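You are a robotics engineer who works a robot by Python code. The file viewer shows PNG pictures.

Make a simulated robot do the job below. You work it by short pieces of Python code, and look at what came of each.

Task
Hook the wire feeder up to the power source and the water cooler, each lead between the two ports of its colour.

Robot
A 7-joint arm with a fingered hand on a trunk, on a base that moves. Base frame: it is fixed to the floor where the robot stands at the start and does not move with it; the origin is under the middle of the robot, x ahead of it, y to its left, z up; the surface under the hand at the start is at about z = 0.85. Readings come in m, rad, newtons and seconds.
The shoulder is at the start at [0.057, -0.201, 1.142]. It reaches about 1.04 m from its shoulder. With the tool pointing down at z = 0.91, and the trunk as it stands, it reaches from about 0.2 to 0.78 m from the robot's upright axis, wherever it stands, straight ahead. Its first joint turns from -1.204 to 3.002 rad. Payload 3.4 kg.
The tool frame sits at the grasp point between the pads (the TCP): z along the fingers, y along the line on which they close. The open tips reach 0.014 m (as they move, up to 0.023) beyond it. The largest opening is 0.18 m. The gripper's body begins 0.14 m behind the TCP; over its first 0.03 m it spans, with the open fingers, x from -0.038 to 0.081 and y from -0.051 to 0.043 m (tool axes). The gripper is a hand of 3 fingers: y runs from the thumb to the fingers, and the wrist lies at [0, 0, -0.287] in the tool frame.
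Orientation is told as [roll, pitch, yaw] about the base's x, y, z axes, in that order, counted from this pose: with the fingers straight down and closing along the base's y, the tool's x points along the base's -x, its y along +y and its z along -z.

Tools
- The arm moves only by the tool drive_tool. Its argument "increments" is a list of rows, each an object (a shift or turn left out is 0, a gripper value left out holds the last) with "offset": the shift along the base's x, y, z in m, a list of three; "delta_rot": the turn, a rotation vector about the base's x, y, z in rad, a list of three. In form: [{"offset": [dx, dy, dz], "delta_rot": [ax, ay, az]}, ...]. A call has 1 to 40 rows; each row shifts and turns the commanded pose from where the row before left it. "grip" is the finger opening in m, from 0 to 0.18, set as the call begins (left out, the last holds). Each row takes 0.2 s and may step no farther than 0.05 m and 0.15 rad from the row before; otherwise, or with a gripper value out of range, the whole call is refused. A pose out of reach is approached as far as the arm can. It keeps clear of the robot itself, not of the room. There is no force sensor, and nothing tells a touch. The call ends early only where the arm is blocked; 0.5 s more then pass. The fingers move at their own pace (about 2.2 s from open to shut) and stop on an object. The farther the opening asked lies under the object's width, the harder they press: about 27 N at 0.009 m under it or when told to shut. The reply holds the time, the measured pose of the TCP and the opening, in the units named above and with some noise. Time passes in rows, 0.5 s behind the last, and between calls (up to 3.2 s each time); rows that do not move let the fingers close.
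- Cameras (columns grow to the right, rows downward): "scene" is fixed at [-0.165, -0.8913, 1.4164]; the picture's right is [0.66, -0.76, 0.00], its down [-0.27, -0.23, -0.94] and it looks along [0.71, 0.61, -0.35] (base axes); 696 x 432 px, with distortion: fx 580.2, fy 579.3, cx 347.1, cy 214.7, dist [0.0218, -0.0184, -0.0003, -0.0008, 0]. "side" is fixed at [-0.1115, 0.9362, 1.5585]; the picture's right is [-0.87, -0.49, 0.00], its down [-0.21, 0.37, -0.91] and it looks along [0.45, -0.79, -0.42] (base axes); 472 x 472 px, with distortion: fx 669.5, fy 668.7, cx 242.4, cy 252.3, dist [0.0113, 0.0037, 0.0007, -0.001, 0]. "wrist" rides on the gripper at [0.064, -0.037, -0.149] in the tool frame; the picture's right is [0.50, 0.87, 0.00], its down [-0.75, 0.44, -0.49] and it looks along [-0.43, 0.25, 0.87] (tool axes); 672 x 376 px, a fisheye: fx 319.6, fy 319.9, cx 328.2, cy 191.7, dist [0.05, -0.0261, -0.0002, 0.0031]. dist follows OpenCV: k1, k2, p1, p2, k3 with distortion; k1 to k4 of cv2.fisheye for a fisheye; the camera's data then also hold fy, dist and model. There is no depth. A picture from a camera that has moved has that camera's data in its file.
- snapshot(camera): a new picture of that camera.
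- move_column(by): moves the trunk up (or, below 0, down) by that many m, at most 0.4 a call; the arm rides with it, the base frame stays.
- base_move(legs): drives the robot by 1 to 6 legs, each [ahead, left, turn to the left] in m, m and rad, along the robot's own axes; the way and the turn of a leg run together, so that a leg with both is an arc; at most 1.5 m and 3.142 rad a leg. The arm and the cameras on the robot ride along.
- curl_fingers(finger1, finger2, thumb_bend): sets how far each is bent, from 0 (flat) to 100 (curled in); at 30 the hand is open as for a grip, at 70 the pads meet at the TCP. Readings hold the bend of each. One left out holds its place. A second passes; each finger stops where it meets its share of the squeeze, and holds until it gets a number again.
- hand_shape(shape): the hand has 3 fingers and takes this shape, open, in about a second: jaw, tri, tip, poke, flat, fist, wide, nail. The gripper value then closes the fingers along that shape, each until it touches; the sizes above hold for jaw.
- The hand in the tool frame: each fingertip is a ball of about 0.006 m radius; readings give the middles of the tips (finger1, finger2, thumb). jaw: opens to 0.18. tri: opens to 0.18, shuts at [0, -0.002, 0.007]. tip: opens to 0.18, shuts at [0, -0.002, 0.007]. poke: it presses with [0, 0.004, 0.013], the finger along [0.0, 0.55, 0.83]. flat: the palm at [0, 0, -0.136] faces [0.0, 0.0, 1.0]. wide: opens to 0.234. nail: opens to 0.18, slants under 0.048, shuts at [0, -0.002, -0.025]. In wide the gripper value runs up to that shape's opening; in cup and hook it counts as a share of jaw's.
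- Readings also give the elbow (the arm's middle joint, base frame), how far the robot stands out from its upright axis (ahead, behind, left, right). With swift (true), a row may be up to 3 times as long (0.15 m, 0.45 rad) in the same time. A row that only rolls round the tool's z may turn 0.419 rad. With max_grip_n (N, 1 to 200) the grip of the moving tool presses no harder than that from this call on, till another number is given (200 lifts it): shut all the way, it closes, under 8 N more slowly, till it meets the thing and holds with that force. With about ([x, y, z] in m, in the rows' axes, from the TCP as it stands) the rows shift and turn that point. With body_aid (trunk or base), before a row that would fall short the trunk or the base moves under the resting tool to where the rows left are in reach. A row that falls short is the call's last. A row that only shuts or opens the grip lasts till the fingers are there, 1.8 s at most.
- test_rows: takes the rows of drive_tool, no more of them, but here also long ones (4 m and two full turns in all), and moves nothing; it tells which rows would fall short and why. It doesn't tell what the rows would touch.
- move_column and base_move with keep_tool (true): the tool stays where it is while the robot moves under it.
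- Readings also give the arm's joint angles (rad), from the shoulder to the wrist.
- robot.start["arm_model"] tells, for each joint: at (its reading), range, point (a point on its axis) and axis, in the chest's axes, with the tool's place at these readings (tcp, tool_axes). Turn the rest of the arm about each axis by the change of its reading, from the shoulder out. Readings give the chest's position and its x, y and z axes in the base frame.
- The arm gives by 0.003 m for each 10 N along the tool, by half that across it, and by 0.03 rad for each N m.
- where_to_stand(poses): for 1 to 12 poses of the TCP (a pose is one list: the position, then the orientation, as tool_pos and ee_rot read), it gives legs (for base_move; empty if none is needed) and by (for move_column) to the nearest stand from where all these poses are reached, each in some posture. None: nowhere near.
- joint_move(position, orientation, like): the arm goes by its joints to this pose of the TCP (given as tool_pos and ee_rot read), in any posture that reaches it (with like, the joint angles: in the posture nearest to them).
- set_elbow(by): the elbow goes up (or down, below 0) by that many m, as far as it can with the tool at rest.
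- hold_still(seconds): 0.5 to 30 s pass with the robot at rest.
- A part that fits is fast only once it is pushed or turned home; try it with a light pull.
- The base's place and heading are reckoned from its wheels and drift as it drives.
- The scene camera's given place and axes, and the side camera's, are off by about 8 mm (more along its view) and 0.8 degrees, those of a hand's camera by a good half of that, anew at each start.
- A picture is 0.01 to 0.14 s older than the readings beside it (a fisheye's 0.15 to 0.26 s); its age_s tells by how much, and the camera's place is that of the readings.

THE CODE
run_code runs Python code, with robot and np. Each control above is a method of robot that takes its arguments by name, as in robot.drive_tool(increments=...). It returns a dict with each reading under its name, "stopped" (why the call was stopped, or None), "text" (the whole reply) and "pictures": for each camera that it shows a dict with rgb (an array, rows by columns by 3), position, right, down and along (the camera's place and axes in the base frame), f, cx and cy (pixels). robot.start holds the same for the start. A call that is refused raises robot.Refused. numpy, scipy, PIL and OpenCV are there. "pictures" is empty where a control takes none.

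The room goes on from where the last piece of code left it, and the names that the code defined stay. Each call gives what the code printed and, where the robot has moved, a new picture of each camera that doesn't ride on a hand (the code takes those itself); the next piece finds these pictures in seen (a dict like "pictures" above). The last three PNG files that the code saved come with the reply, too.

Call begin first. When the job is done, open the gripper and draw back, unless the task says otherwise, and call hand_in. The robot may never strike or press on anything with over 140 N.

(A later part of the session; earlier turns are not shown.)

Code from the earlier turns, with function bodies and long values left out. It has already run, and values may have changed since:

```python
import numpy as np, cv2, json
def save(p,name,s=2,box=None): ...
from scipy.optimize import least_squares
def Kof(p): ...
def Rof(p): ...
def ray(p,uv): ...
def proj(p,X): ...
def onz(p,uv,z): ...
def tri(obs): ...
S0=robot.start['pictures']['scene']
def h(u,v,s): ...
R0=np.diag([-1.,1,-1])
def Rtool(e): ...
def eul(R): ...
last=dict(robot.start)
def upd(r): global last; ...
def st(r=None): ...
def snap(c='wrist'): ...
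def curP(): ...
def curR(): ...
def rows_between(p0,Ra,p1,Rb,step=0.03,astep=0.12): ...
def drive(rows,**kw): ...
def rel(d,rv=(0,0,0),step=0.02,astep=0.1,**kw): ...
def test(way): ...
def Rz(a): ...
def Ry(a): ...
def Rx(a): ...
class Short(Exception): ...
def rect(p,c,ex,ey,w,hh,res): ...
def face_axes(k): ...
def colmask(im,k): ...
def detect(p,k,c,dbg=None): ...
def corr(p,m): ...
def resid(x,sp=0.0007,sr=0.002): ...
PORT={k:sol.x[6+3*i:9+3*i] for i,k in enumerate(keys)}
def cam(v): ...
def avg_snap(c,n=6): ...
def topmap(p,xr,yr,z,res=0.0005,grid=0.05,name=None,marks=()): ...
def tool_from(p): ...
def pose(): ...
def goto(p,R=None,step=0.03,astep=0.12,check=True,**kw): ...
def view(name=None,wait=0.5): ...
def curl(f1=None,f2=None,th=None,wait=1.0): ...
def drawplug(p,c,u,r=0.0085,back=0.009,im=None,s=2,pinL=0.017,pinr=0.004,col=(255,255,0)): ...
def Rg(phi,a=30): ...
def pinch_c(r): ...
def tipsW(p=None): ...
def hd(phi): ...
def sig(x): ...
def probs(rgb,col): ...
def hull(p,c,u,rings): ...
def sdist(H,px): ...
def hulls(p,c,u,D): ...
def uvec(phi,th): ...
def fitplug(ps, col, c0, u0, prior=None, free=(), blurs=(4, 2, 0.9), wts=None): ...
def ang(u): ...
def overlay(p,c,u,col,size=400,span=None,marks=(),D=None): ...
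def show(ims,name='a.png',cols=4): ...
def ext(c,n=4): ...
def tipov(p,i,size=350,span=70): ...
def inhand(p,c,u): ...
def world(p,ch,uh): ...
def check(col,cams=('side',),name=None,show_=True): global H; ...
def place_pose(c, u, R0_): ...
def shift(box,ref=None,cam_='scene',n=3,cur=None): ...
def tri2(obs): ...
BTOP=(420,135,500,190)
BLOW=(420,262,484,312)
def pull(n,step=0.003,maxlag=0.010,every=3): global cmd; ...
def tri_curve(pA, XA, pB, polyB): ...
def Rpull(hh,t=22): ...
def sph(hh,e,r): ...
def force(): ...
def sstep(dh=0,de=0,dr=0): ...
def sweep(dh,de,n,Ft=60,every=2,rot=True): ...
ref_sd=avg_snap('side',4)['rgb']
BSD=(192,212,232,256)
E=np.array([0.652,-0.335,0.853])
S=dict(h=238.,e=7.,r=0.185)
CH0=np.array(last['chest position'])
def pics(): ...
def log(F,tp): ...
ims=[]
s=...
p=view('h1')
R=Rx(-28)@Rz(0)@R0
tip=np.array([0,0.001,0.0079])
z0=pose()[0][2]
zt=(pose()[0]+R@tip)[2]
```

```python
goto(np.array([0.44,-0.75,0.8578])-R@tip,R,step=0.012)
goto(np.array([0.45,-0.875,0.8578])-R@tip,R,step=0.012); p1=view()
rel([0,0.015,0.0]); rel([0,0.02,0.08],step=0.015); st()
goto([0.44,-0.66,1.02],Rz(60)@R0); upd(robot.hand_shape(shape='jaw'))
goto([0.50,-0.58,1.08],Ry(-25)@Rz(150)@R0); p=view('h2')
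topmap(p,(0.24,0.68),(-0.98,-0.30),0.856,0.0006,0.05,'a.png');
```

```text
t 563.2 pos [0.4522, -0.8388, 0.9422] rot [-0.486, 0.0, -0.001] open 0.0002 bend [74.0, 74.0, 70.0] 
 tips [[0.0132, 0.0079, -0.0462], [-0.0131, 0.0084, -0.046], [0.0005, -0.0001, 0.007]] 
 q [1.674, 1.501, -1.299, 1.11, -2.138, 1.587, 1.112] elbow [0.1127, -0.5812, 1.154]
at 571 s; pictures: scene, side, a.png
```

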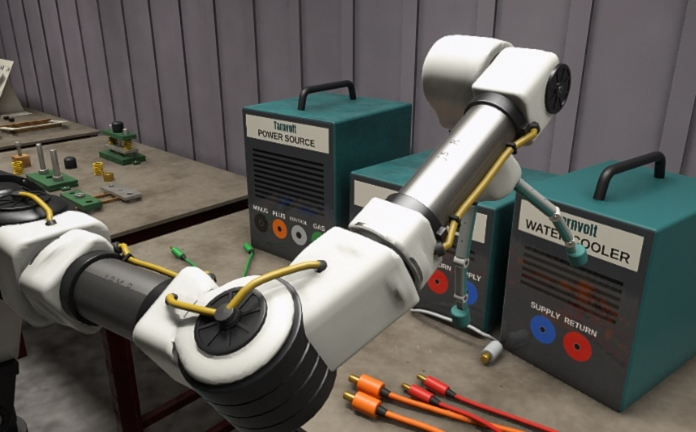

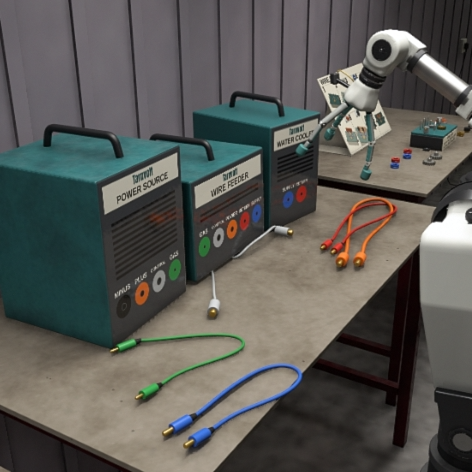

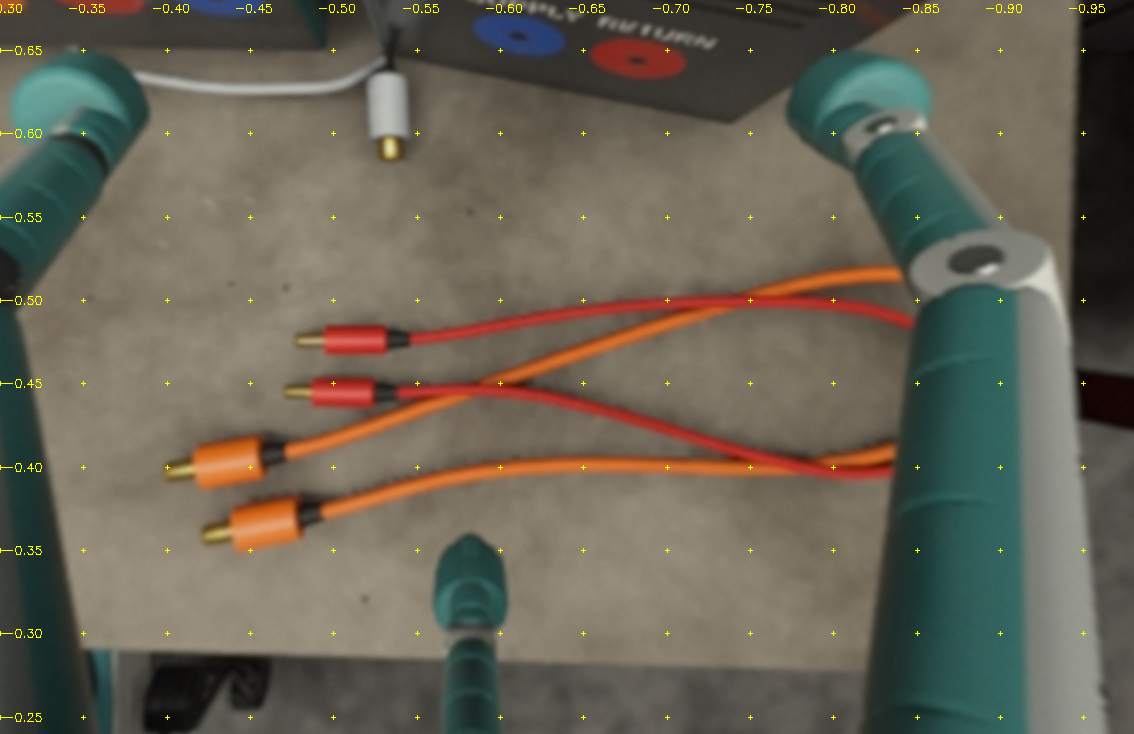

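```python
sd=ext('side'); sc=ext('scene')
c,u,_=fitplug([cam('h1'),cam('h2'),sc],'grey',np.array([0.634,-0.535,0.866]),uvec(np.radians(182),-0.15)); print(c,ang(u))
ims=[overlay(q,c,u,'grey',300) for q in (cam('h1'),sc,sd)]
G=c+0.024*u; G[2]=max(G[2],0.861); print(G)
goto([0.50,-0.55,1.0],Rg(40,30)); curl(None,45,45); curl(100,None,None); curl(None,59,59)
R=Rg(ang(u)[0]%360-180,30); pc=pinch_c(0.011)
goto([0.56,-0.535,0.93],R); print(last['stands out'],last['elbow'])
goto(G+[-0.01,0,0.03]-R@pc,R,step=0.012); goto(G-R@pc,R,step=0.008); p0=view(); print(p0['tp']+p0['tR']@pc-G,last['stands out'])
curl(None,72,69); st(); p1=view()
ims+=[overlay(q,c,u,'grey',300) for q in (p0,p1)]; show(ims,cols=5)
```

```text
[ 0.6309 -0.5333  0.8659] [-176.7   -1.8]
[ 0.607  -0.5347  0.8652]
[0.589, 0.256, 0.238, 0.672] [0.0631, -0.5873, 1.1541]
[ 0.0016  0.0009 -0.0008] [0.626, 0.256, 0.238, 0.672]
t 588.3 pos [0.5972, -0.5347, 0.8684] rot [-0.285, -0.451, 0.647] open 0.0728 bend [100.0, 65.0, 69.0] 
 tips [[-0.0385, -0.0223, -0.0698], [-0.0101, 0.0182, 0.0085], [-0.0002, -0.0114, 0.0089]] 
 q [1.319, 1.546, -1.244, 1.588, -1.576, 0.993, 1.026] elbow [0.0986, -0.5865, 1.1376]
at 589 s; pictures: scene, side, a.png
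```

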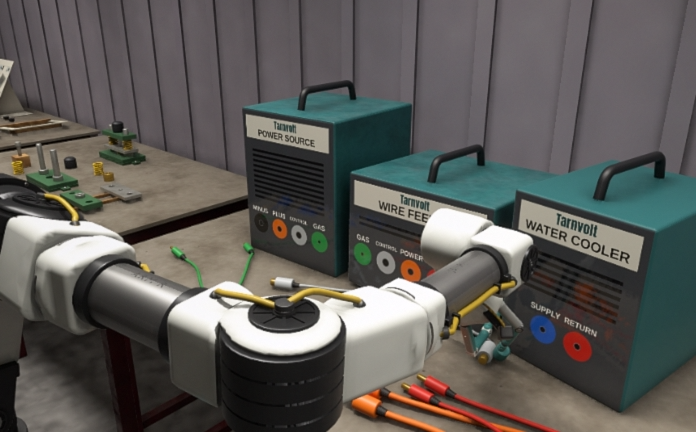

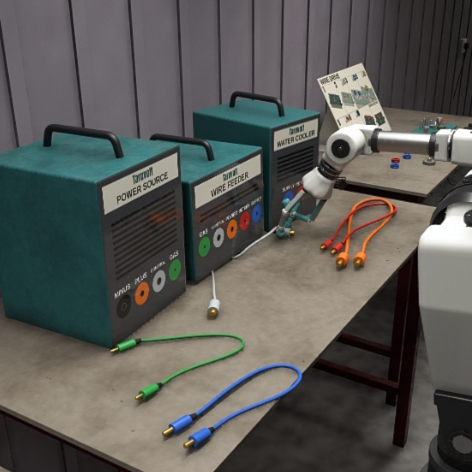

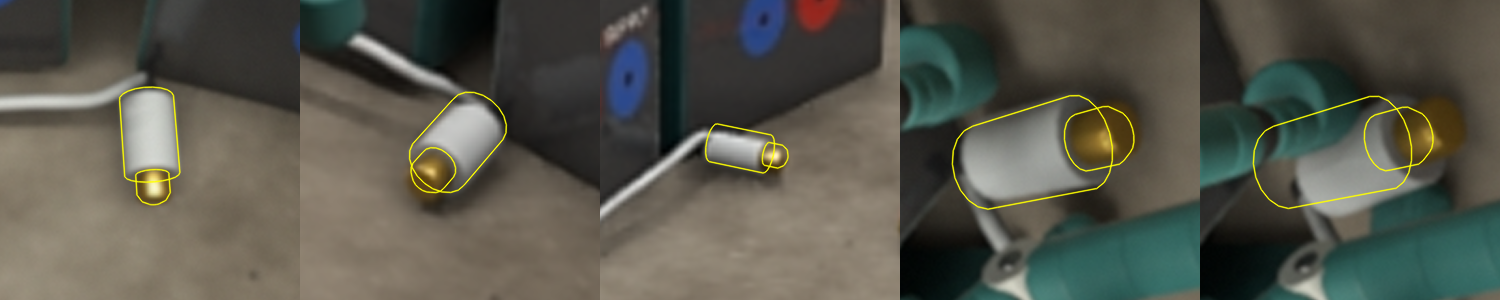

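```python
E=np.array([0.652,-0.347,0.853]); R=Rg(0,30)
def tail2tcp(T): return np.array(T)-np.array([0.030,0,0])-R@pc
way=[tail2tcp(sph(hh,16,0.18)) for hh in (250,230,210,190,170)]
print(test([(w,R) for w in way]+[(tail2tcp(sph(165,22,0.215)),R)]))
rel([-0.008,0.005,0.02],step=0.008)
for w in way: goto(w,R,step=0.012)
st(); p=view(); save(p,'a.png',1)
```

```text
every row is in reach
fingertips at the last pose, as now bent (base frame): [[0.42, -0.296, 1.014], [0.421, -0.275, 0.925], [0.426, -0.306, 0.927]]
t 598.2 pos [0.4407, -0.3157, 0.9026] rot [-0.279, -0.448, 0.589] open 0.0724 bend [100.0, 65.0, 70.0] 
 tips [[-0.0385, -0.0223, -0.0698], [-0.0089, 0.0198, 0.0079], [0.0, -0.0089, 0.0076]] 
 q [1.377, 1.625, -1.112, 2.423, -1.843, 1.288, 1.892] elbow [0.0717, -0.5898, 1.1463]
at 599 s; pictures: scene, side, a.png
```

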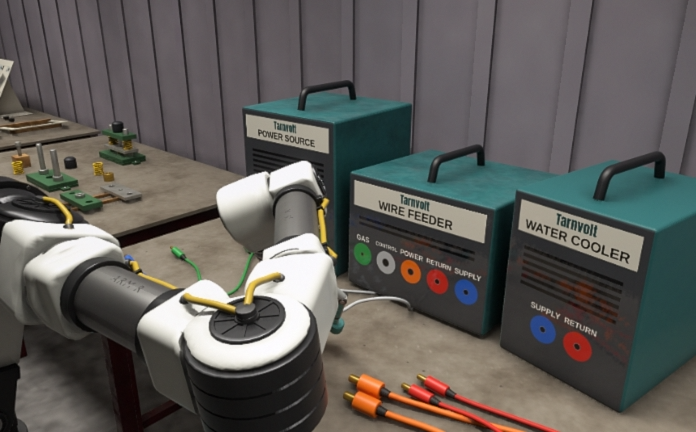

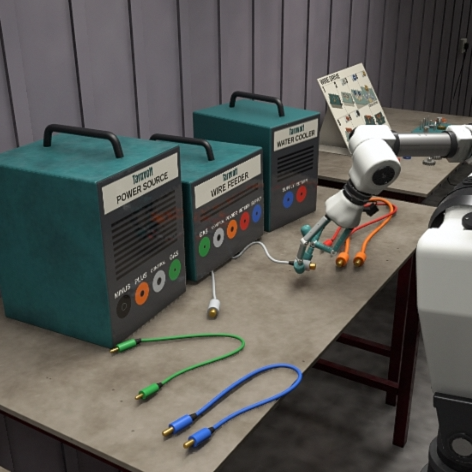

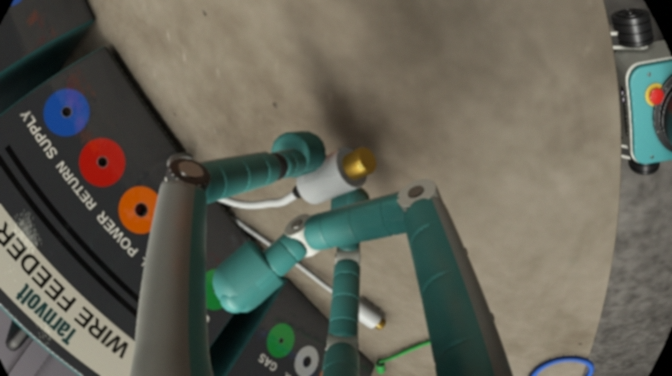

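```python
tp,tR=pose(); cur=tp+tR@pc; print(cur)
goto(np.array([cur[0]-0.004,cur[1],0.8635])-R@pc,R,step=0.01)
curl(None,58,58); rel([0,0,0.07],step=0.015)
goto([0.47,-0.31,1.0],Rg(70,10)); curl(None,45,45); upd(robot.hand_shape(shape='jaw'))
goto([0.50,-0.30,0.98],Ry(-35)@Rz(150)@R0); pA=view('i1')
r=upd(robot.base_move(legs=[[-0.22,0,0]])); print(r['text'])
```

```text
[ 0.4526 -0.316   0.9006]
goto err [0.0002 0.0004 0.0041] 0.003 None
goto err [-0.0032  0.0014 -0.0011] 0.004 None
time: 615.0
tool_pos: [0.2767, -0.2998, 0.9801]
ee_rot: [-0.34, 0.523, 2.525]
opening: 0.1802
shape: jaw
bend: [30.0, 30.0, 29.0]
fingertips: [[0.0828, 0.0476, 0.0064], [-0.0836, 0.0479, 0.0078], [0.0003, -0.0973, 0.0073]]
joint angles: [1.419, 1.447, -0.937, 2.314, -1.819, 1.454, -0.202]
elbow: [-0.0903, -0.5814, 1.1375]
trunk travel left (down, up): [-0.249, 0.293]
robot x, y, heading: [-0.2202, 0.0022, -0.0]
stands out: [0.553, 0.267, 0.239, 0.662]
chest position: [-0.1814, -0.0056, 1.1417]
chest axes: [[0.992, -0.0018, -0.1264], [0.0025, 1.0, 0.0054], [0.1263, -0.0057, 0.992]]
at 615 s; pictures: scene, side
```

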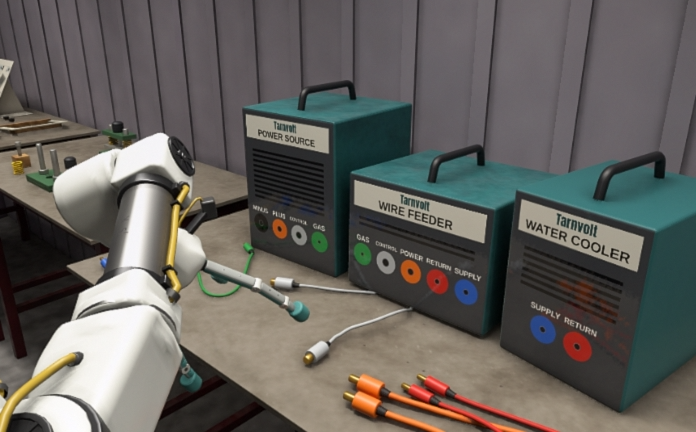

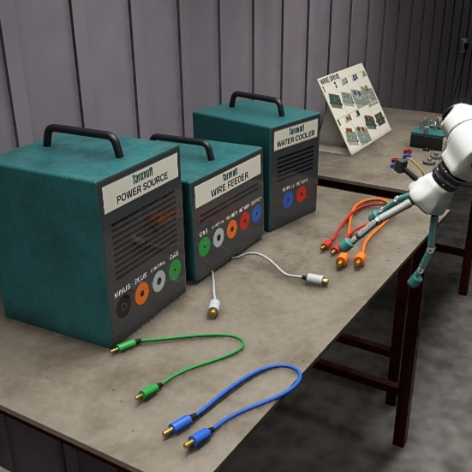

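```python
WR=np.eye(3); WT=np.zeros(3)
def snap(c='wrist'):
    p=robot.snapshot(camera=c)['pictures'][c]
    if c=='wrist':
        p=dict(p); p['position']=WR@p['position']+WT
        for k in('right','down','along'): p[k]=WR@p[k]
    return p
def register(views,ks=None,apply=True):
    global WR,WT
    O=[]
    for p in views:
        for k in (ks or PORT):
            d=detect(p,k,PORT[k])
            if d: O.append((p,k,d[0]))
    c0=np.array([0.6,-0.3,0.9])
    def f(x): 
        Rr=Rz(np.degrees(x[3])); return np.r_[np.concatenate([(proj(p,Rr.T@(PORT[k]-c0-x[:3])+c0)-uv)/0.3 for p,k,uv in O]),x[2]/0.002,x[3]/0.02]
    so=least_squares(f,np.zeros(4),x_scale=0.001,loss='soft_l1'); x=so.x; Rr=Rz(np.degrees(x[3]))
    print('register',[k for _,k,_ in O],'shift mm',x[:3]*1000,'yaw mrad',round(x[3]*1000,1),'rms',round(np.sqrt(np.mean(so.fun[:-2]**2))*0.3,2))
    if apply:
        x[2]=0; WT=Rr@(WT-c0)+c0+x[:3]; WR=Rr@WR
    return x
register([pA],apply=False)
sc=ext('scene');sd=ext('side')
goto([0.50,-0.30,0.98],Ry(-35)@Rz(150)@R0); pB=view('i2'); 
goto([0.47,-0.20,1.0],Ry(-45)@Rz(150)@R0); pC=view()
register([pB,pC])
show([topmap(pA,(0.40,0.68),(-0.42,-0.2),0.856,0.0005,0.02)])
show([cv2.resize(sc['rgb'][290:370,290:430],None,fx=5,fy=5,interpolation=cv2.INTER_CUBIC),cv2.resize(sd['rgb'][230:310,220:340],None,fx=5,fy=5,interpolation=cv2.INTER_CUBIC)],'b.png')
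```

```text
register ['ps_plus', 'ps_ctl', 'ps_gas', 'wf_sup', 'wc_sup', 'wc_ret'] shift mm [ 2.1407 -0.6135  0.2522] yaw mrad -0.1 rms 0.64
register ['ps_plus', 'ps_ctl', 'ps_gas', 'wf_sup', 'wc_sup', 'wc_ret', 'ps_plus', 'ps_ctl', 'ps_gas', 'wf_gas', 'wf_ctl', 'wf_pow', 'wf_ret', 'wf_sup', 'wc_sup'] shift mm [-0.0208  2.7927 -1.5159] yaw mrad 0.9 rms 0.56
at 620 s; pictures: scene, side, a.png, b.png
```

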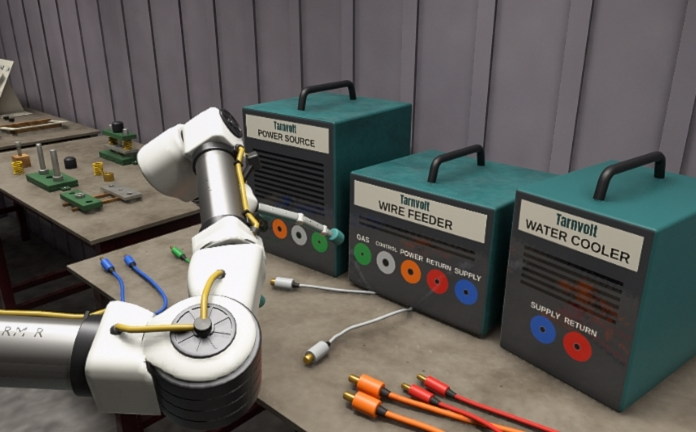

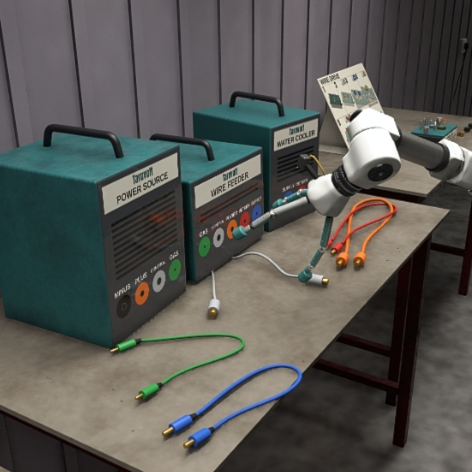

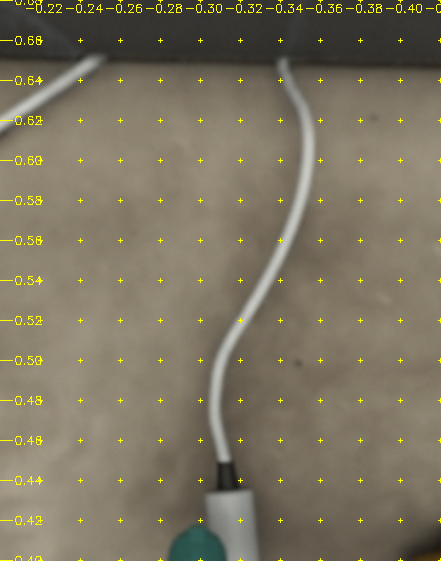

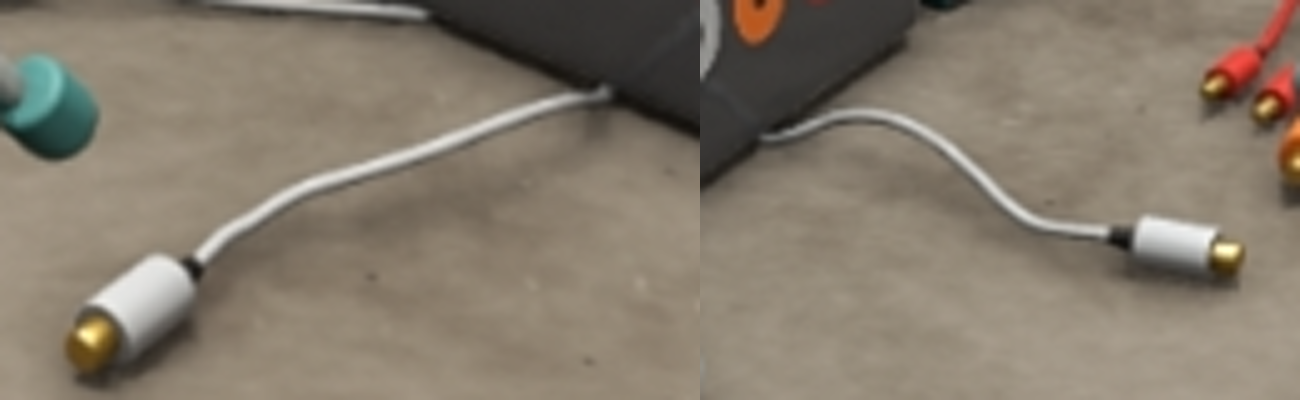

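```python
polyS=[h(u-700,v,5)+[220,230] for u,v in((765,138),(810,126),(855,115),(900,122),(950,152),(1000,198),(1040,226),(1080,232),(1110,235))]
polyC=[h(u,v,5)+[290,290] for u,v in((610,92),(550,101),(450,138),(370,168),(300,190),(250,221),(222,236),(200,260))]
XA=[(x,y,0.856) for x,y in((0.62,-0.353),(0.58,-0.349),(0.56,-0.342),(0.54,-0.332),(0.52,-0.321),(0.50,-0.311),(0.48,-0.308),(0.46,-0.31))]
for a,b in zip(tri_curve(pA,XA,sd,polyS),tri_curve(pA,XA,sc,polyC)): print(a,b)
for k in PORT:
    d=detect(pC,k,PORT[k])
    if d: print(k,(d[0]-proj(pC,PORT[k])).round(2))
print(shift(BLOW,ref=S0['rgb'],cur=sc['rgb']),shift(BTOP,ref=S0['rgb'],cur=sc['rgb']),shift((520,290,610,370),ref=S0['rgb'],cur=sc['rgb']))
```

```text
(array([ 0.6133, -0.3506,  0.869 ]), np.float64(0.1)) (array([ 0.612 , -0.3501,  0.8715]), np.float64(0.0))
(array([ 0.5734, -0.3459,  0.8735]), np.float64(0.1)) (array([ 0.5719, -0.3453,  0.8775]), np.float64(0.3))
(array([ 0.5552, -0.3397,  0.8715]), np.float64(0.1)) (array([ 0.5536, -0.3389,  0.8765]), np.float64(0.1))
(array([ 0.537 , -0.3305,  0.8685]), np.float64(0.0)) (array([ 0.5358, -0.33  ,  0.8735]), np.float64(0.2))
(array([ 0.5184, -0.3203,  0.865 ]), np.float64(0.1)) (array([ 0.5175, -0.3199,  0.8705]), np.float64(0.1))
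(array([ 0.4993, -0.3107,  0.8625]), np.float64(0.1)) (array([ 0.4989, -0.3105,  0.8665]), np.float64(0.1))
(array([ 0.4799, -0.3079,  0.8595]), np.float64(0.1)) (array([ 0.4797, -0.3077,  0.8645]), np.float64(0.1))
(array([ 0.4601, -0.3098,  0.8605]), np.float64(0.0)) (array([ 0.4603, -0.3097,  0.8645]), np.float64(0.0))
ps_plus [ 1.75 -1.25]
ps_ctl [ 1.87 -1.06]
ps_gas [ 1.88 -0.85]
wf_gas [ 3.43 -1.24]
wf_ctl [ 3.31 -1.2 ]
wf_pow [ 3.08 -1.05]
wf_ret [ 2.74 -0.92]
wf_sup [ 2.46 -0.88]
wc_sup [0.52 0.62]
[ 1.11 -0.75  0.96] [ 0.67 -0.4   0.97] [-0.   -0.03  0.99]
at 620 s; pictures: none, as the robot has not moved
```

```python
goto([0.49,-0.32,0.98],Ry(-15)@Rz(90)@R0); upd(robot.drive_tool(increments=[{}]*2,grip=0.032))
R=Ry(-7)@Rz(33)@R0; tipc=np.array([0,0,0.007]); G=np.array([0.546,-0.335,0.8605])-0.003*hd(63)
print(test([(G+[0,0,0.04]-R@tipc,R),(G-R@tipc,R)]))
goto(G+[0,0,0.045]-R@tipc,R,step=0.02); print(last['stands out']); p00=view()
goto(G+[0,0,0.012]-R@tipc,R,step=0.01); goto(G-R@tipc,R,step=0.008); p0=view(); print(p0['tp']+p0['tR']@tipc-G)
upd(robot.drive_tool(increments=[{}],grip=0.0)); p1=view(); st()
show([cv2.resize(q['rgb'][70:230,220:460],None,fx=2,fy=2,interpolation=cv2.INTER_CUBIC) for q in(p00,p0,p1)])
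```

```text
goto err [ 0.0035 -0.0019 -0.0009] 0.007 None
every row is in reach
fingertips at the last pose, as now bent (base frame): [[0.522, -0.339, 0.858], [0.554, -0.318, 0.862], [0.556, -0.356, 0.862]]
[0.805, 0.267, 0.239, 0.486]
[0.0002 0.0008 0.0005]
t 633.7 pos [0.5445, -0.3397, 0.8666] rot [-0.074, -0.107, 0.571] open 0.0003 bend [70.0, 70.0, 72.0] 
 tips [[0.0043, 0.0032, 0.0085], [-0.0021, 0.0051, 0.0076], [0.0003, -0.0011, 0.0055]] 
 q [1.461, 0.618, -0.89, 0.848, -2.108, 1.696, 1.091] elbow [0.1587, -0.404, 1.0825]
at 634 s; pictures: scene, side, a.png
```

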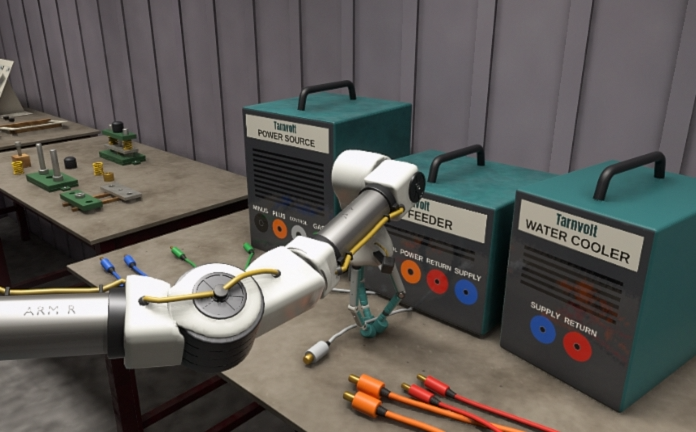

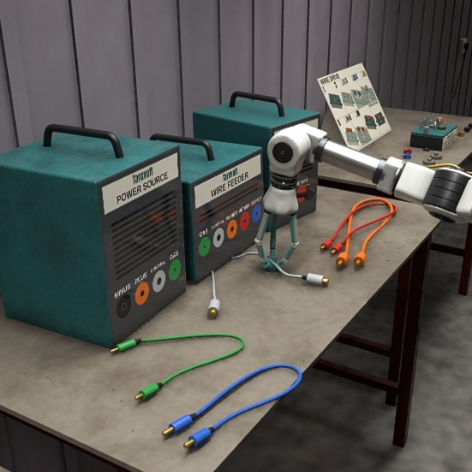

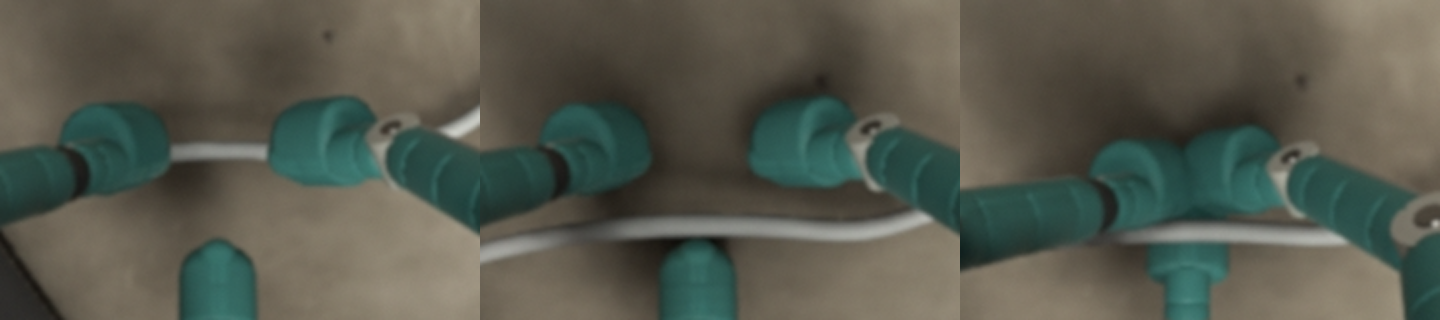

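```python
E=np.array([0.653,-0.345,0.853])
S=dict(h=176.,e=11.,r=0.108); goto(sph(176,11,0.108),R,step=0.008); tp,tR=pose(); OFF=tp-sph(176,11,0.108); CH0=np.array(last['chest position']); print(OFF)
for i in range(13):
    F,tp=sstep(dr=0.005); f=np.linalg.norm(F)
    print(round(S['r']*1000),round(f),end=' | ')
    if f>28: break
ims=[]
def pics():
    p=view(wait=0); ims.append(cv2.resize(p['rgb'][30:270,150:510],None,fx=4/3,fy=4/3,interpolation=cv2.INTER_CUBIC)); ims.append(cv2.resize(ext('side',2)['rgb'][215:311,215:359],None,fx=10/3,fy=10/3,interpolation=cv2.INTER_CUBIC))
pics(); show(ims)
```

```text
[-0.0024  0.0001 -0.0004]
113 27 | 118 21 | 123 17 | 128 14 | 133 17 | 138 18 | 143 23 | 148 23 | 153 19 | 158 23 | 163 21 | 168 25 | 173 30 |
at 645 s; pictures: scene, side, a.png
```

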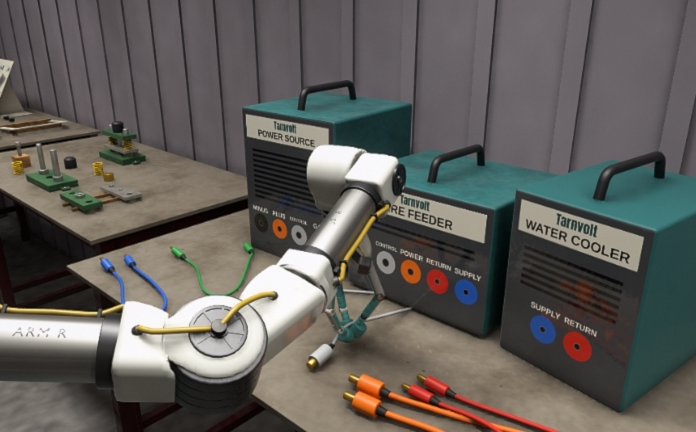

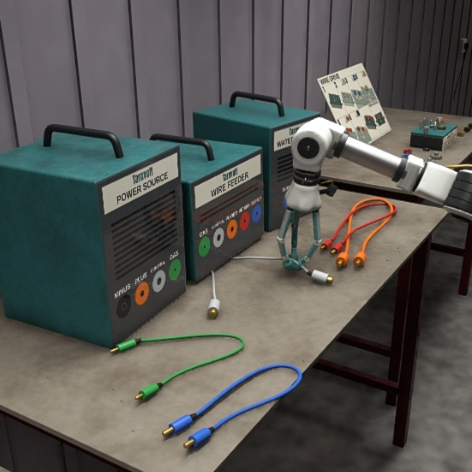

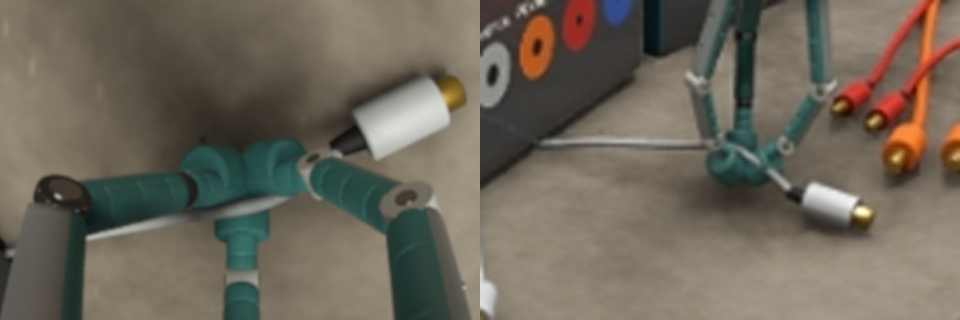

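```python
def Rh(hh,t,psi): return Rz(hh-180)@Ry(-t)@Rz(psi)@R0
print(test([(sph(176,34,0.168),Rh(176,55,33)),(sph(176,34,0.168),Rh(176,55,120)),(sph(176,34,0.168),Rh(176,55,210)),(sph(176,7,0.165),Rh(176,68,210)),(sph(140,5,0.2),Rh(140,68,210)),(sph(180,4,0.33),Rh(180,68,210))]))
ims=[]
goto(sph(176,34,0.168),Rh(176,55,33),step=0.008,astep=0.06); pics()
goto(sph(176,34,0.168),Rh(176,55,120),astep=0.08); 
goto(sph(176,34,0.168),Rh(176,55,210),astep=0.08); pics(); st()
show(ims,cols=2)
```

```text
would fall short: row 5, 6 (row 5: joint 5 at its end (1 is at the shoulder); short by 0.113 m and 0.611 rad; another posture of the arm reaches the last pose; with body_aid the robot looks for a place from which the rows are in reach)
fingertips at the last pose, as now bent (base frame): [[0.331, -0.347, 0.877], [0.329, -0.351, 0.872], [0.327, -0.346, 0.873]]
goto err [-0.0011 -0.0011 -0.0036] 0.006 None
goto err [ 0.0037  0.0004 -0.0017] 0.01 None
t 658.0 pos [0.5168, -0.3352, 0.9434] rot [0.615, 0.785, -2.421] open 0.0003 bend [75.0, 76.0, 74.0] 
 tips [[-0.0044, -0.0157, 0.0016], [0.017, 0.0041, 0.0012], [0.0003, 0.0063, 0.0019]] 
 q [1.457, 1.194, -1.229, 1.873, -2.318, 1.014, -1.215] elbow [0.0025, -0.5464, 1.1123]
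at 659 s; pictures: scene, side, a.png
```

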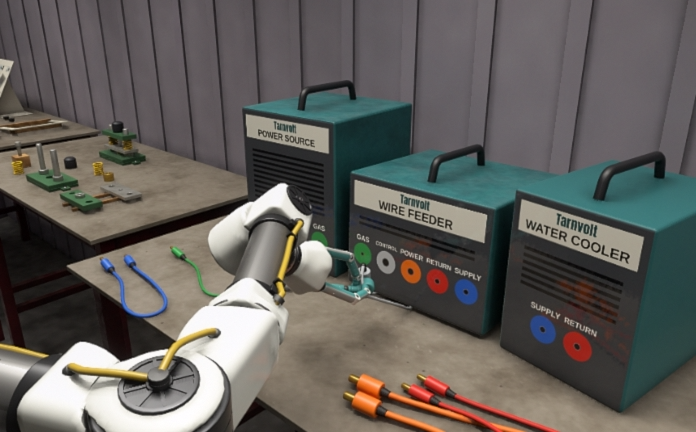

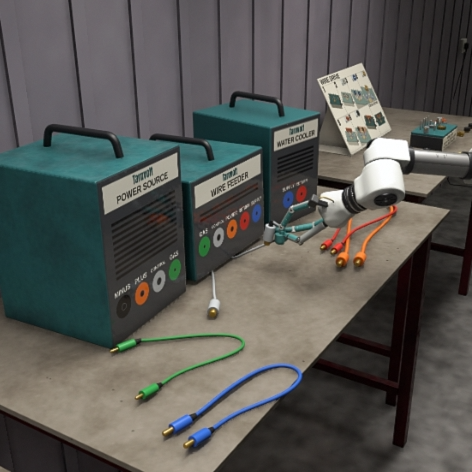

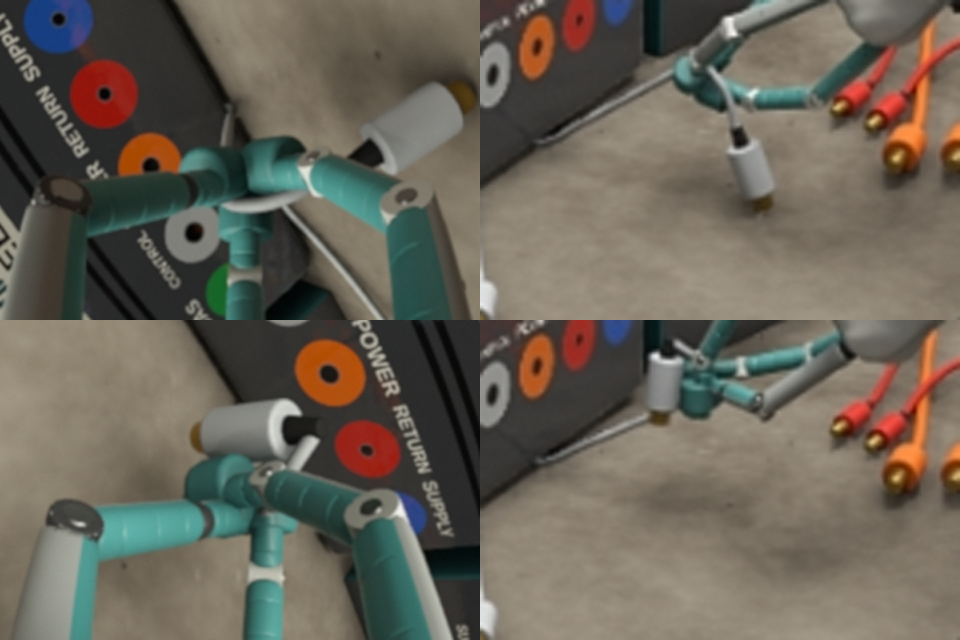

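```python
goto(sph(176,20,0.15),Rh(176,62,210),step=0.008,astep=0.05)
goto(sph(176,9,0.15),Rh(176,66,210),step=0.008,astep=0.05); st()
S=dict(h=176.,e=9.,r=0.15)
for i in range(2): rel([0.003,0,0]); rel([-0.003,0,0])
tp,tR=pose(); OFF=tp-sph(176,9,0.15); CH0=np.array(last['chest position']); print(OFF)
ref_sd=avg_snap('side',4)['rgb']; ZH=0.0235
def sstep(dh=0,de=0,dr=0,rot=1.0):
    a=sph(S['h'],S['e'],S['r']); S['h']+=dh;S['r']+=dr;S['e']=np.degrees(np.arcsin(ZH/S['r']))
    rel(sph(S['h'],S['e'],S['r'])-a,(0,0,np.radians(dh)*rot),step=0.008)
    return force()
ims=[]; pics()
for i in range(26):
    F,tp=sstep(dr=0.003); f=np.linalg.norm(F)
    if f>15 or i%3==0: s=log(F,tp)
    if f>70 or np.hypot(*s[:2])>3 or last['stopped']: break
pics(); show(ims,cols=2)
```

```text
goto err [-0.0079  0.0013  0.0081] 0.006 None
t 662.6 pos [0.506, -0.3369, 0.8753] rot [0.844, 0.912, -2.254] open 0.0003 bend [76.0, 76.0, 76.0] 
 tips [[-0.0065, -0.0178, 0.0003], [0.0189, 0.0041, 0.0001], [0.0005, 0.0098, 0.001]] 
 q [1.22, 1.218, -1.241, 1.986, -2.826, 0.873, -0.841] elbow [-0.0171, -0.5534, 1.0758]
[ 0.0011 -0.0004 -0.0004]
h176 e9 rc153 rm152.6 F10 [ 5 -4  8] chest [0 0 0] tips21 fd [-0.02  0.  ]
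h176 e8 rc162 rm159.9 F5 [-4 -2 -2] chest [1 0 0] tips21 fd [-0.02 -0.01]
h176 e8 rc165 rm159.7 F20 [-18  -6  -9] chest [2 0 0] tips21 fd [-0.02 -0.03]
h176 e8 rc168 rm161.2 F26 [-23  -6  -9] chest [ 2  1 -1] tips21 fd [-0.01 -0.05]
h176 e8 rc171 rm161.6 F33 [-32  -9  -6] chest [ 4  1 -1] tips21 fd [-0.02 -0.18]
h176 e8 rc174 rm162.6 F47 [-41  10 -20] chest [ 6  0 -1] tips21 fd [-0.04 -0.2 ]
h176 e8 rc177 rm163.2 F50 [-49  -7 -11] chest [ 5  1 -1] tips21 fd [-0.06 -0.22]
h176 e8 rc180 rm164.4 F57 [-55  -6 -12] chest [ 7  0 -2] tips22 fd [-0.03 -0.25]
h176 e7 rc183 rm163.6 F76 [-72  -9 -23] chest [ 8  0 -1] tips22 fd [-0.03 -0.25]
at 674 s; pictures: scene, side, a.png
```

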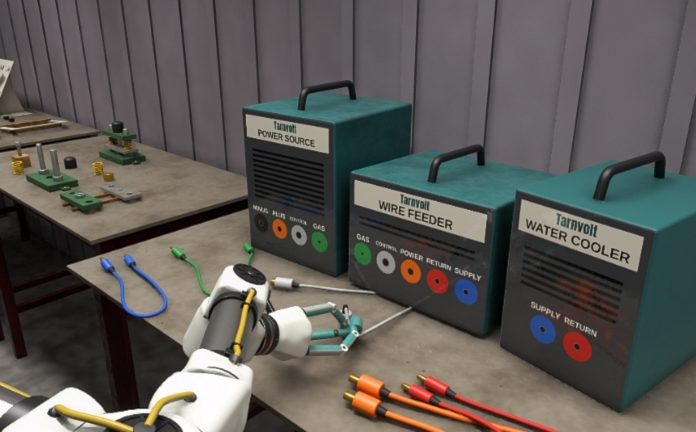

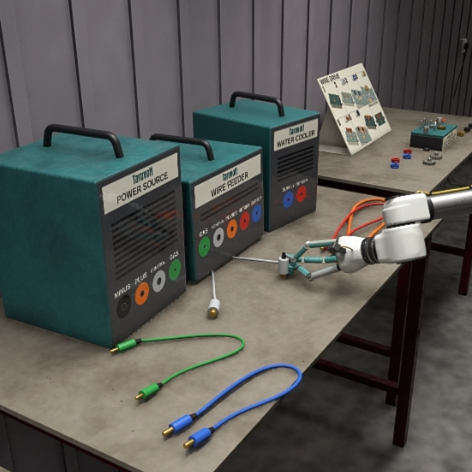

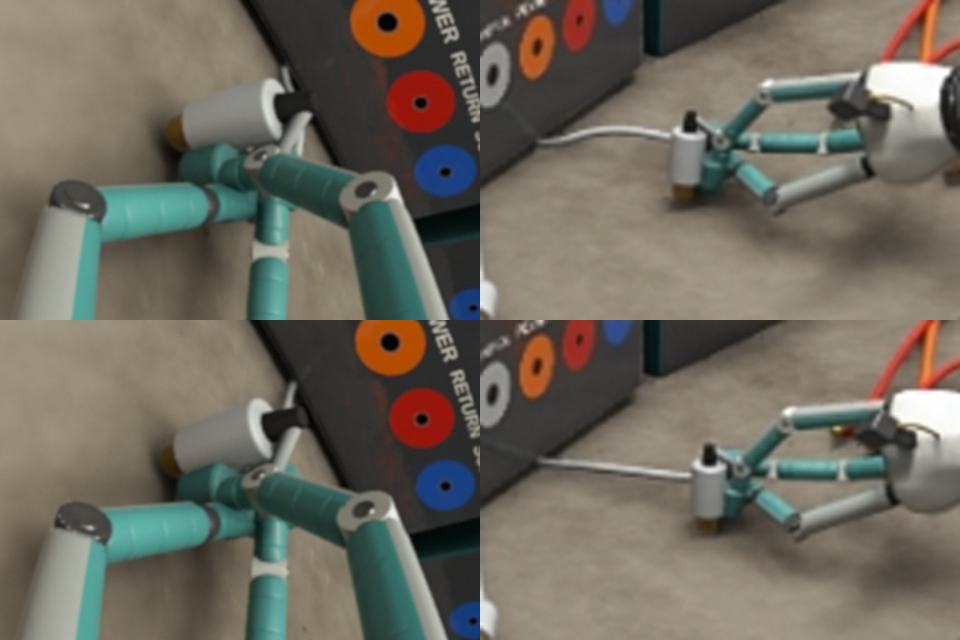

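```python
def sweep(dh,n,Ft=80,every=3,rot=0.3):
    F,tp=force()
    for i in range(n):
        f=np.linalg.norm(F); dr=np.clip((Ft-f)*0.00016,-0.006,0.003)
        F,tp=sstep(dh,0,dr,rot)
        if np.linalg.norm(F)>Ft+18: F,tp=sstep(dr=-0.004)
        if i%every==every-1:
            s=log(F,tp)
            if np.hypot(*s[:2])>5: print('feeder moved'); return False
        if last['stopped'] or S['r']>0.36: return False
    return True
ims=[]
ok=sweep(3,6) and sweep(-3.5,12)
pics()
ok=ok and sweep(3.5,12)
pics(); show(ims,cols=2)
```

```text
h185 e7 rc185 rm165.4 F81 [-69 -40 -18] chest [ 8  1 -1] tips23 fd [-0.04 -0.22]
h194 e7 rc183 rm164.0 F82 [-58 -56 -11] chest [ 8  2 -1] tips22 fd [-0.   -0.23]
h184 e7 rc186 rm166.3 F72 [-68 -20 -12] chest [ 7  0 -2] tips22 fd [-0.   -0.22]
h173 e7 rc188 rm167.2 F78 [-72  19 -21] chest [ 7 -1  1] tips22 fd [-0.01 -0.24]
h162 e7 rc186 rm167.5 F118 [-44 109  -8] chest [ 6 -3 -2] tips22 fd [-0.02 -0.24]
h152 e8 rc161 rm157.6 F105 [ 24 102  -3] chest [0 1 0] tips34 fd [ 0.04 -0.  ]
h162 e10 rc136 rm136.7 F108 [ 25 105  -1] chest [ 2  1 -1] tips37 fd [ 0.05 -0.01]
h173 e12 rc111 rm112.6 F103 [ 19 101   8] chest [ 2  1 -1] tips33 fd [ 0.04 -0.05]
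h184 e16 rc86 rm92.5 F105 [ 20 103   4] chest [ 1  0 -2] tips16 fd [ 0. -0.]
h194 e23 rc61 rm67.6 F101 [ 10 100   6] chest [ 1  0 -2] tips16 fd [ 0.01 -0.01]
at 723 s; pictures: scene, side, a.png
```

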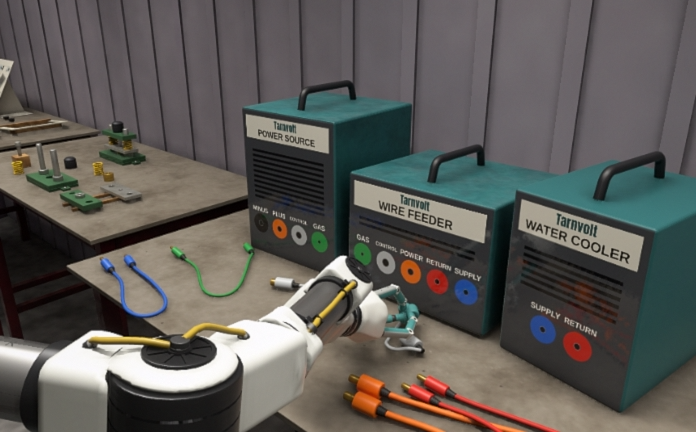

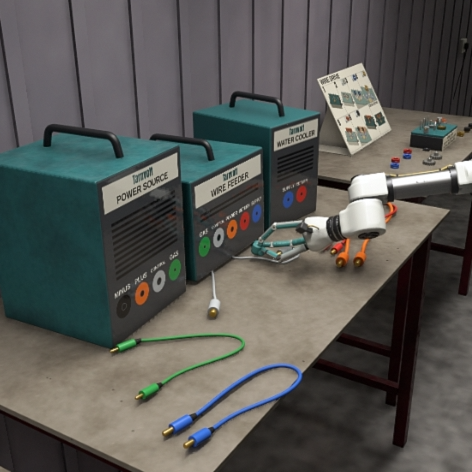

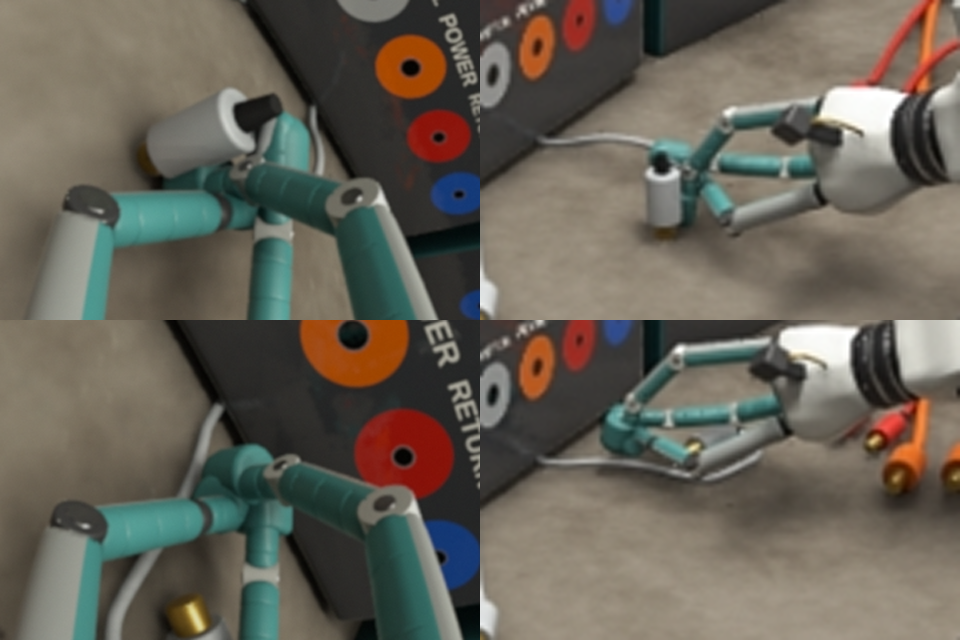

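```python
print(last['text'])
rel([-0.01,0,0.06],step=0.015); upd(robot.drive_tool(increments=[{}]*2,grip=0.18))
goto([0.50,-0.33,0.98],Ry(-35)@Rz(150)@R0); p=view('j1'); st()
topmap(p,(0.40,0.68),(-0.48,-0.06),0.856,0.0005,0.02,'a.png');
```

```text
time: 722.2
tool_pos: [0.5968, -0.3789, 0.8755]
ee_rot: [0.825, 0.904, -2.149]
opening: 0.0003
shape: jaw
bend: [73.0, 75.0, 70.0]
fingertips: [[0.0019, -0.0124, 0.0037], [0.0149, 0.0019, 0.0018], [0.0002, 0.0052, 0.0043]]
joint angles: [1.569, 1.133, -1.621, 1.553, -2.51, 0.442, -1.103]
elbow: [0.0227, -0.5362, 1.1124]
joints allow a turn about the tool's z of: [6.109, -2.618]
trunk travel left (down, up): [-0.249, 0.293]
robot x, y, heading: [-0.2203, 0.0022, -0.0]
stands out: [0.836, 0.267, 0.239, 0.611]
chest position: [-0.1802, -0.0055, 1.1414]
chest axes: [[0.9915, -0.0015, -0.1298], [0.0023, 1.0, 0.0056], [0.1298, -0.0058, 0.9915]]
goto err [0.0002 0.0014 0.0028] 0.006 None
t 730.8 pos [0.5003, -0.3345, 0.9835] rot [-0.341, 0.517, 2.521] open 0.1793 bend [30.0, 30.0, 30.0] 
 tips [[0.083, 0.0479, 0.0068], [-0.083, 0.0481, 0.0067], [-0.0005, -0.0966, 0.0077]] 
 q [1.805, 1.086, -1.461, 1.592, -1.82, 1.244, -0.508] elbow [0.0427, -0.5278, 1.1656]
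at 731 s; pictures: scene, side, a.png
```

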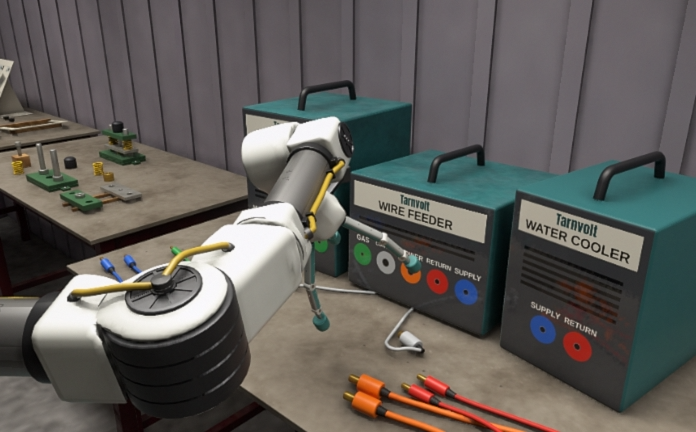

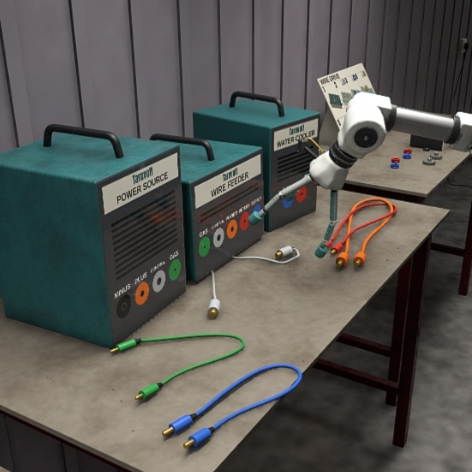

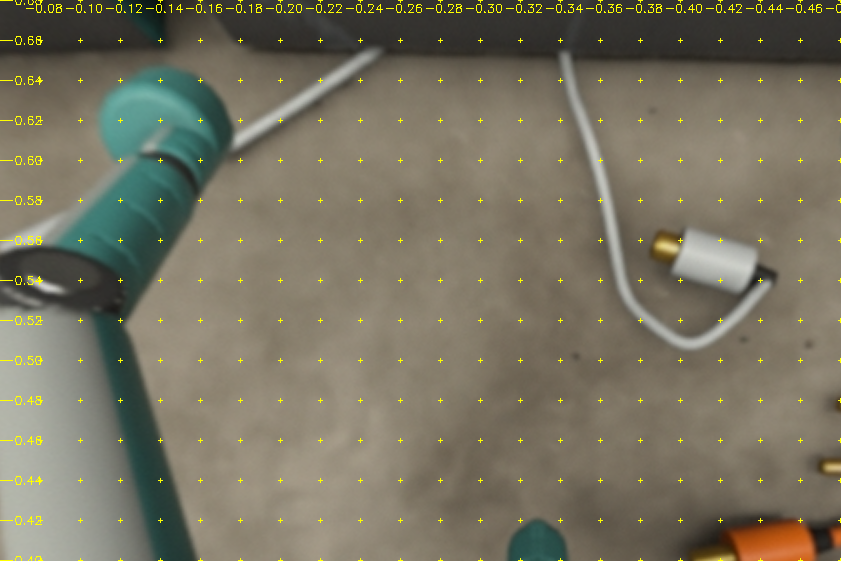

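```python
goto([0.46,-0.30,1.0],Ry(-35)@Rz(150)@R0)
r=upd(robot.base_move(legs=[[0,-0.2,0]])); print(r['robot x, y, heading'])
goto([0.48,-0.55,1.0],Ry(-45)@Rz(150)@R0); pB=view()
goto([0.47,-0.15,1.0],Ry(-45)@Rz(150)@R0); pC=view()
FIX=['ps_plus','ps_ctl','ps_gas','wc_sup','wc_ret']
register([pB,pC],FIX); st()
sc=ext('scene'); sd=ext('side')
show([cv2.resize(sc['rgb'][295:375,360:460],None,fx=5,fy=5,interpolation=cv2.INTER_CUBIC),cv2.resize(sd['rgb'][220:300,220:340],None,fx=5,fy=5,interpolation=cv2.INTER_CUBIC)],'b.png')
for t in (66,58):
    print(t,test([(sph(195,34,0.15),Rh(195,55,210)),(sph(200,8,0.16),Rh(200,t,210)),(sph(240,6,0.17),Rh(230,t,210)),(sph(240,5,0.28),Rh(230,t,210)),(sph(180,5,0.28),Rh(185,t,210)),(sph(140,5,0.28),Rh(150,t,210)),(sph(140,5,0.17),Rh(150,t,210)),(sph(180,5,0.17),Rh(185,t,210))]).split('\n')[0])
```

```text
[-0.2216, -0.2012, -0.005]
goto err [ 0.0034 -0.002  -0.0021] 0.005 None
goto err [-0.0011  0.0042  0.0026] 0.003 None
register ['wc_sup', 'wc_ret', 'ps_plus', 'ps_ctl', 'ps_gas', 'wc_sup'] shift mm [ 0.2264 -0.9337  0.6535] yaw mrad 2.1 rms 0.08
t 740.8 pos [0.4701, -0.1481, 1.0036] rot [-0.47, 0.66, 2.451] open 0.1793 bend [30.0, 30.0, 30.0] 
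 tips [[0.083, 0.0479, 0.0068], [-0.083, 0.0481, 0.0067], [-0.0005, -0.0966, 0.0077]] 
 q [1.852, 0.325, -1.471, 1.676, -2.18, 1.518, 0.286] elbow [0.2017, -0.5003, 1.2019]
66 would fall short: row 5, 6, 7, 8 (row 5: joint 5 at its end (1 is at the shoulder); short by 0.018 m and 0.052 rad; another posture of the arm reaches the last pose; with body_aid the robot looks for a place from which the rows are in reach)
58 would fall short: row 4, 5 (row 4: joint 3, 5 at its end (1 is at the shoulder); short by 0.074 m and 0.017 rad; another posture of the arm reaches the last pose; with body_aid the robot looks for a place from which the rows are in reach)
at 741 s; pictures: scene, side, b.png
```

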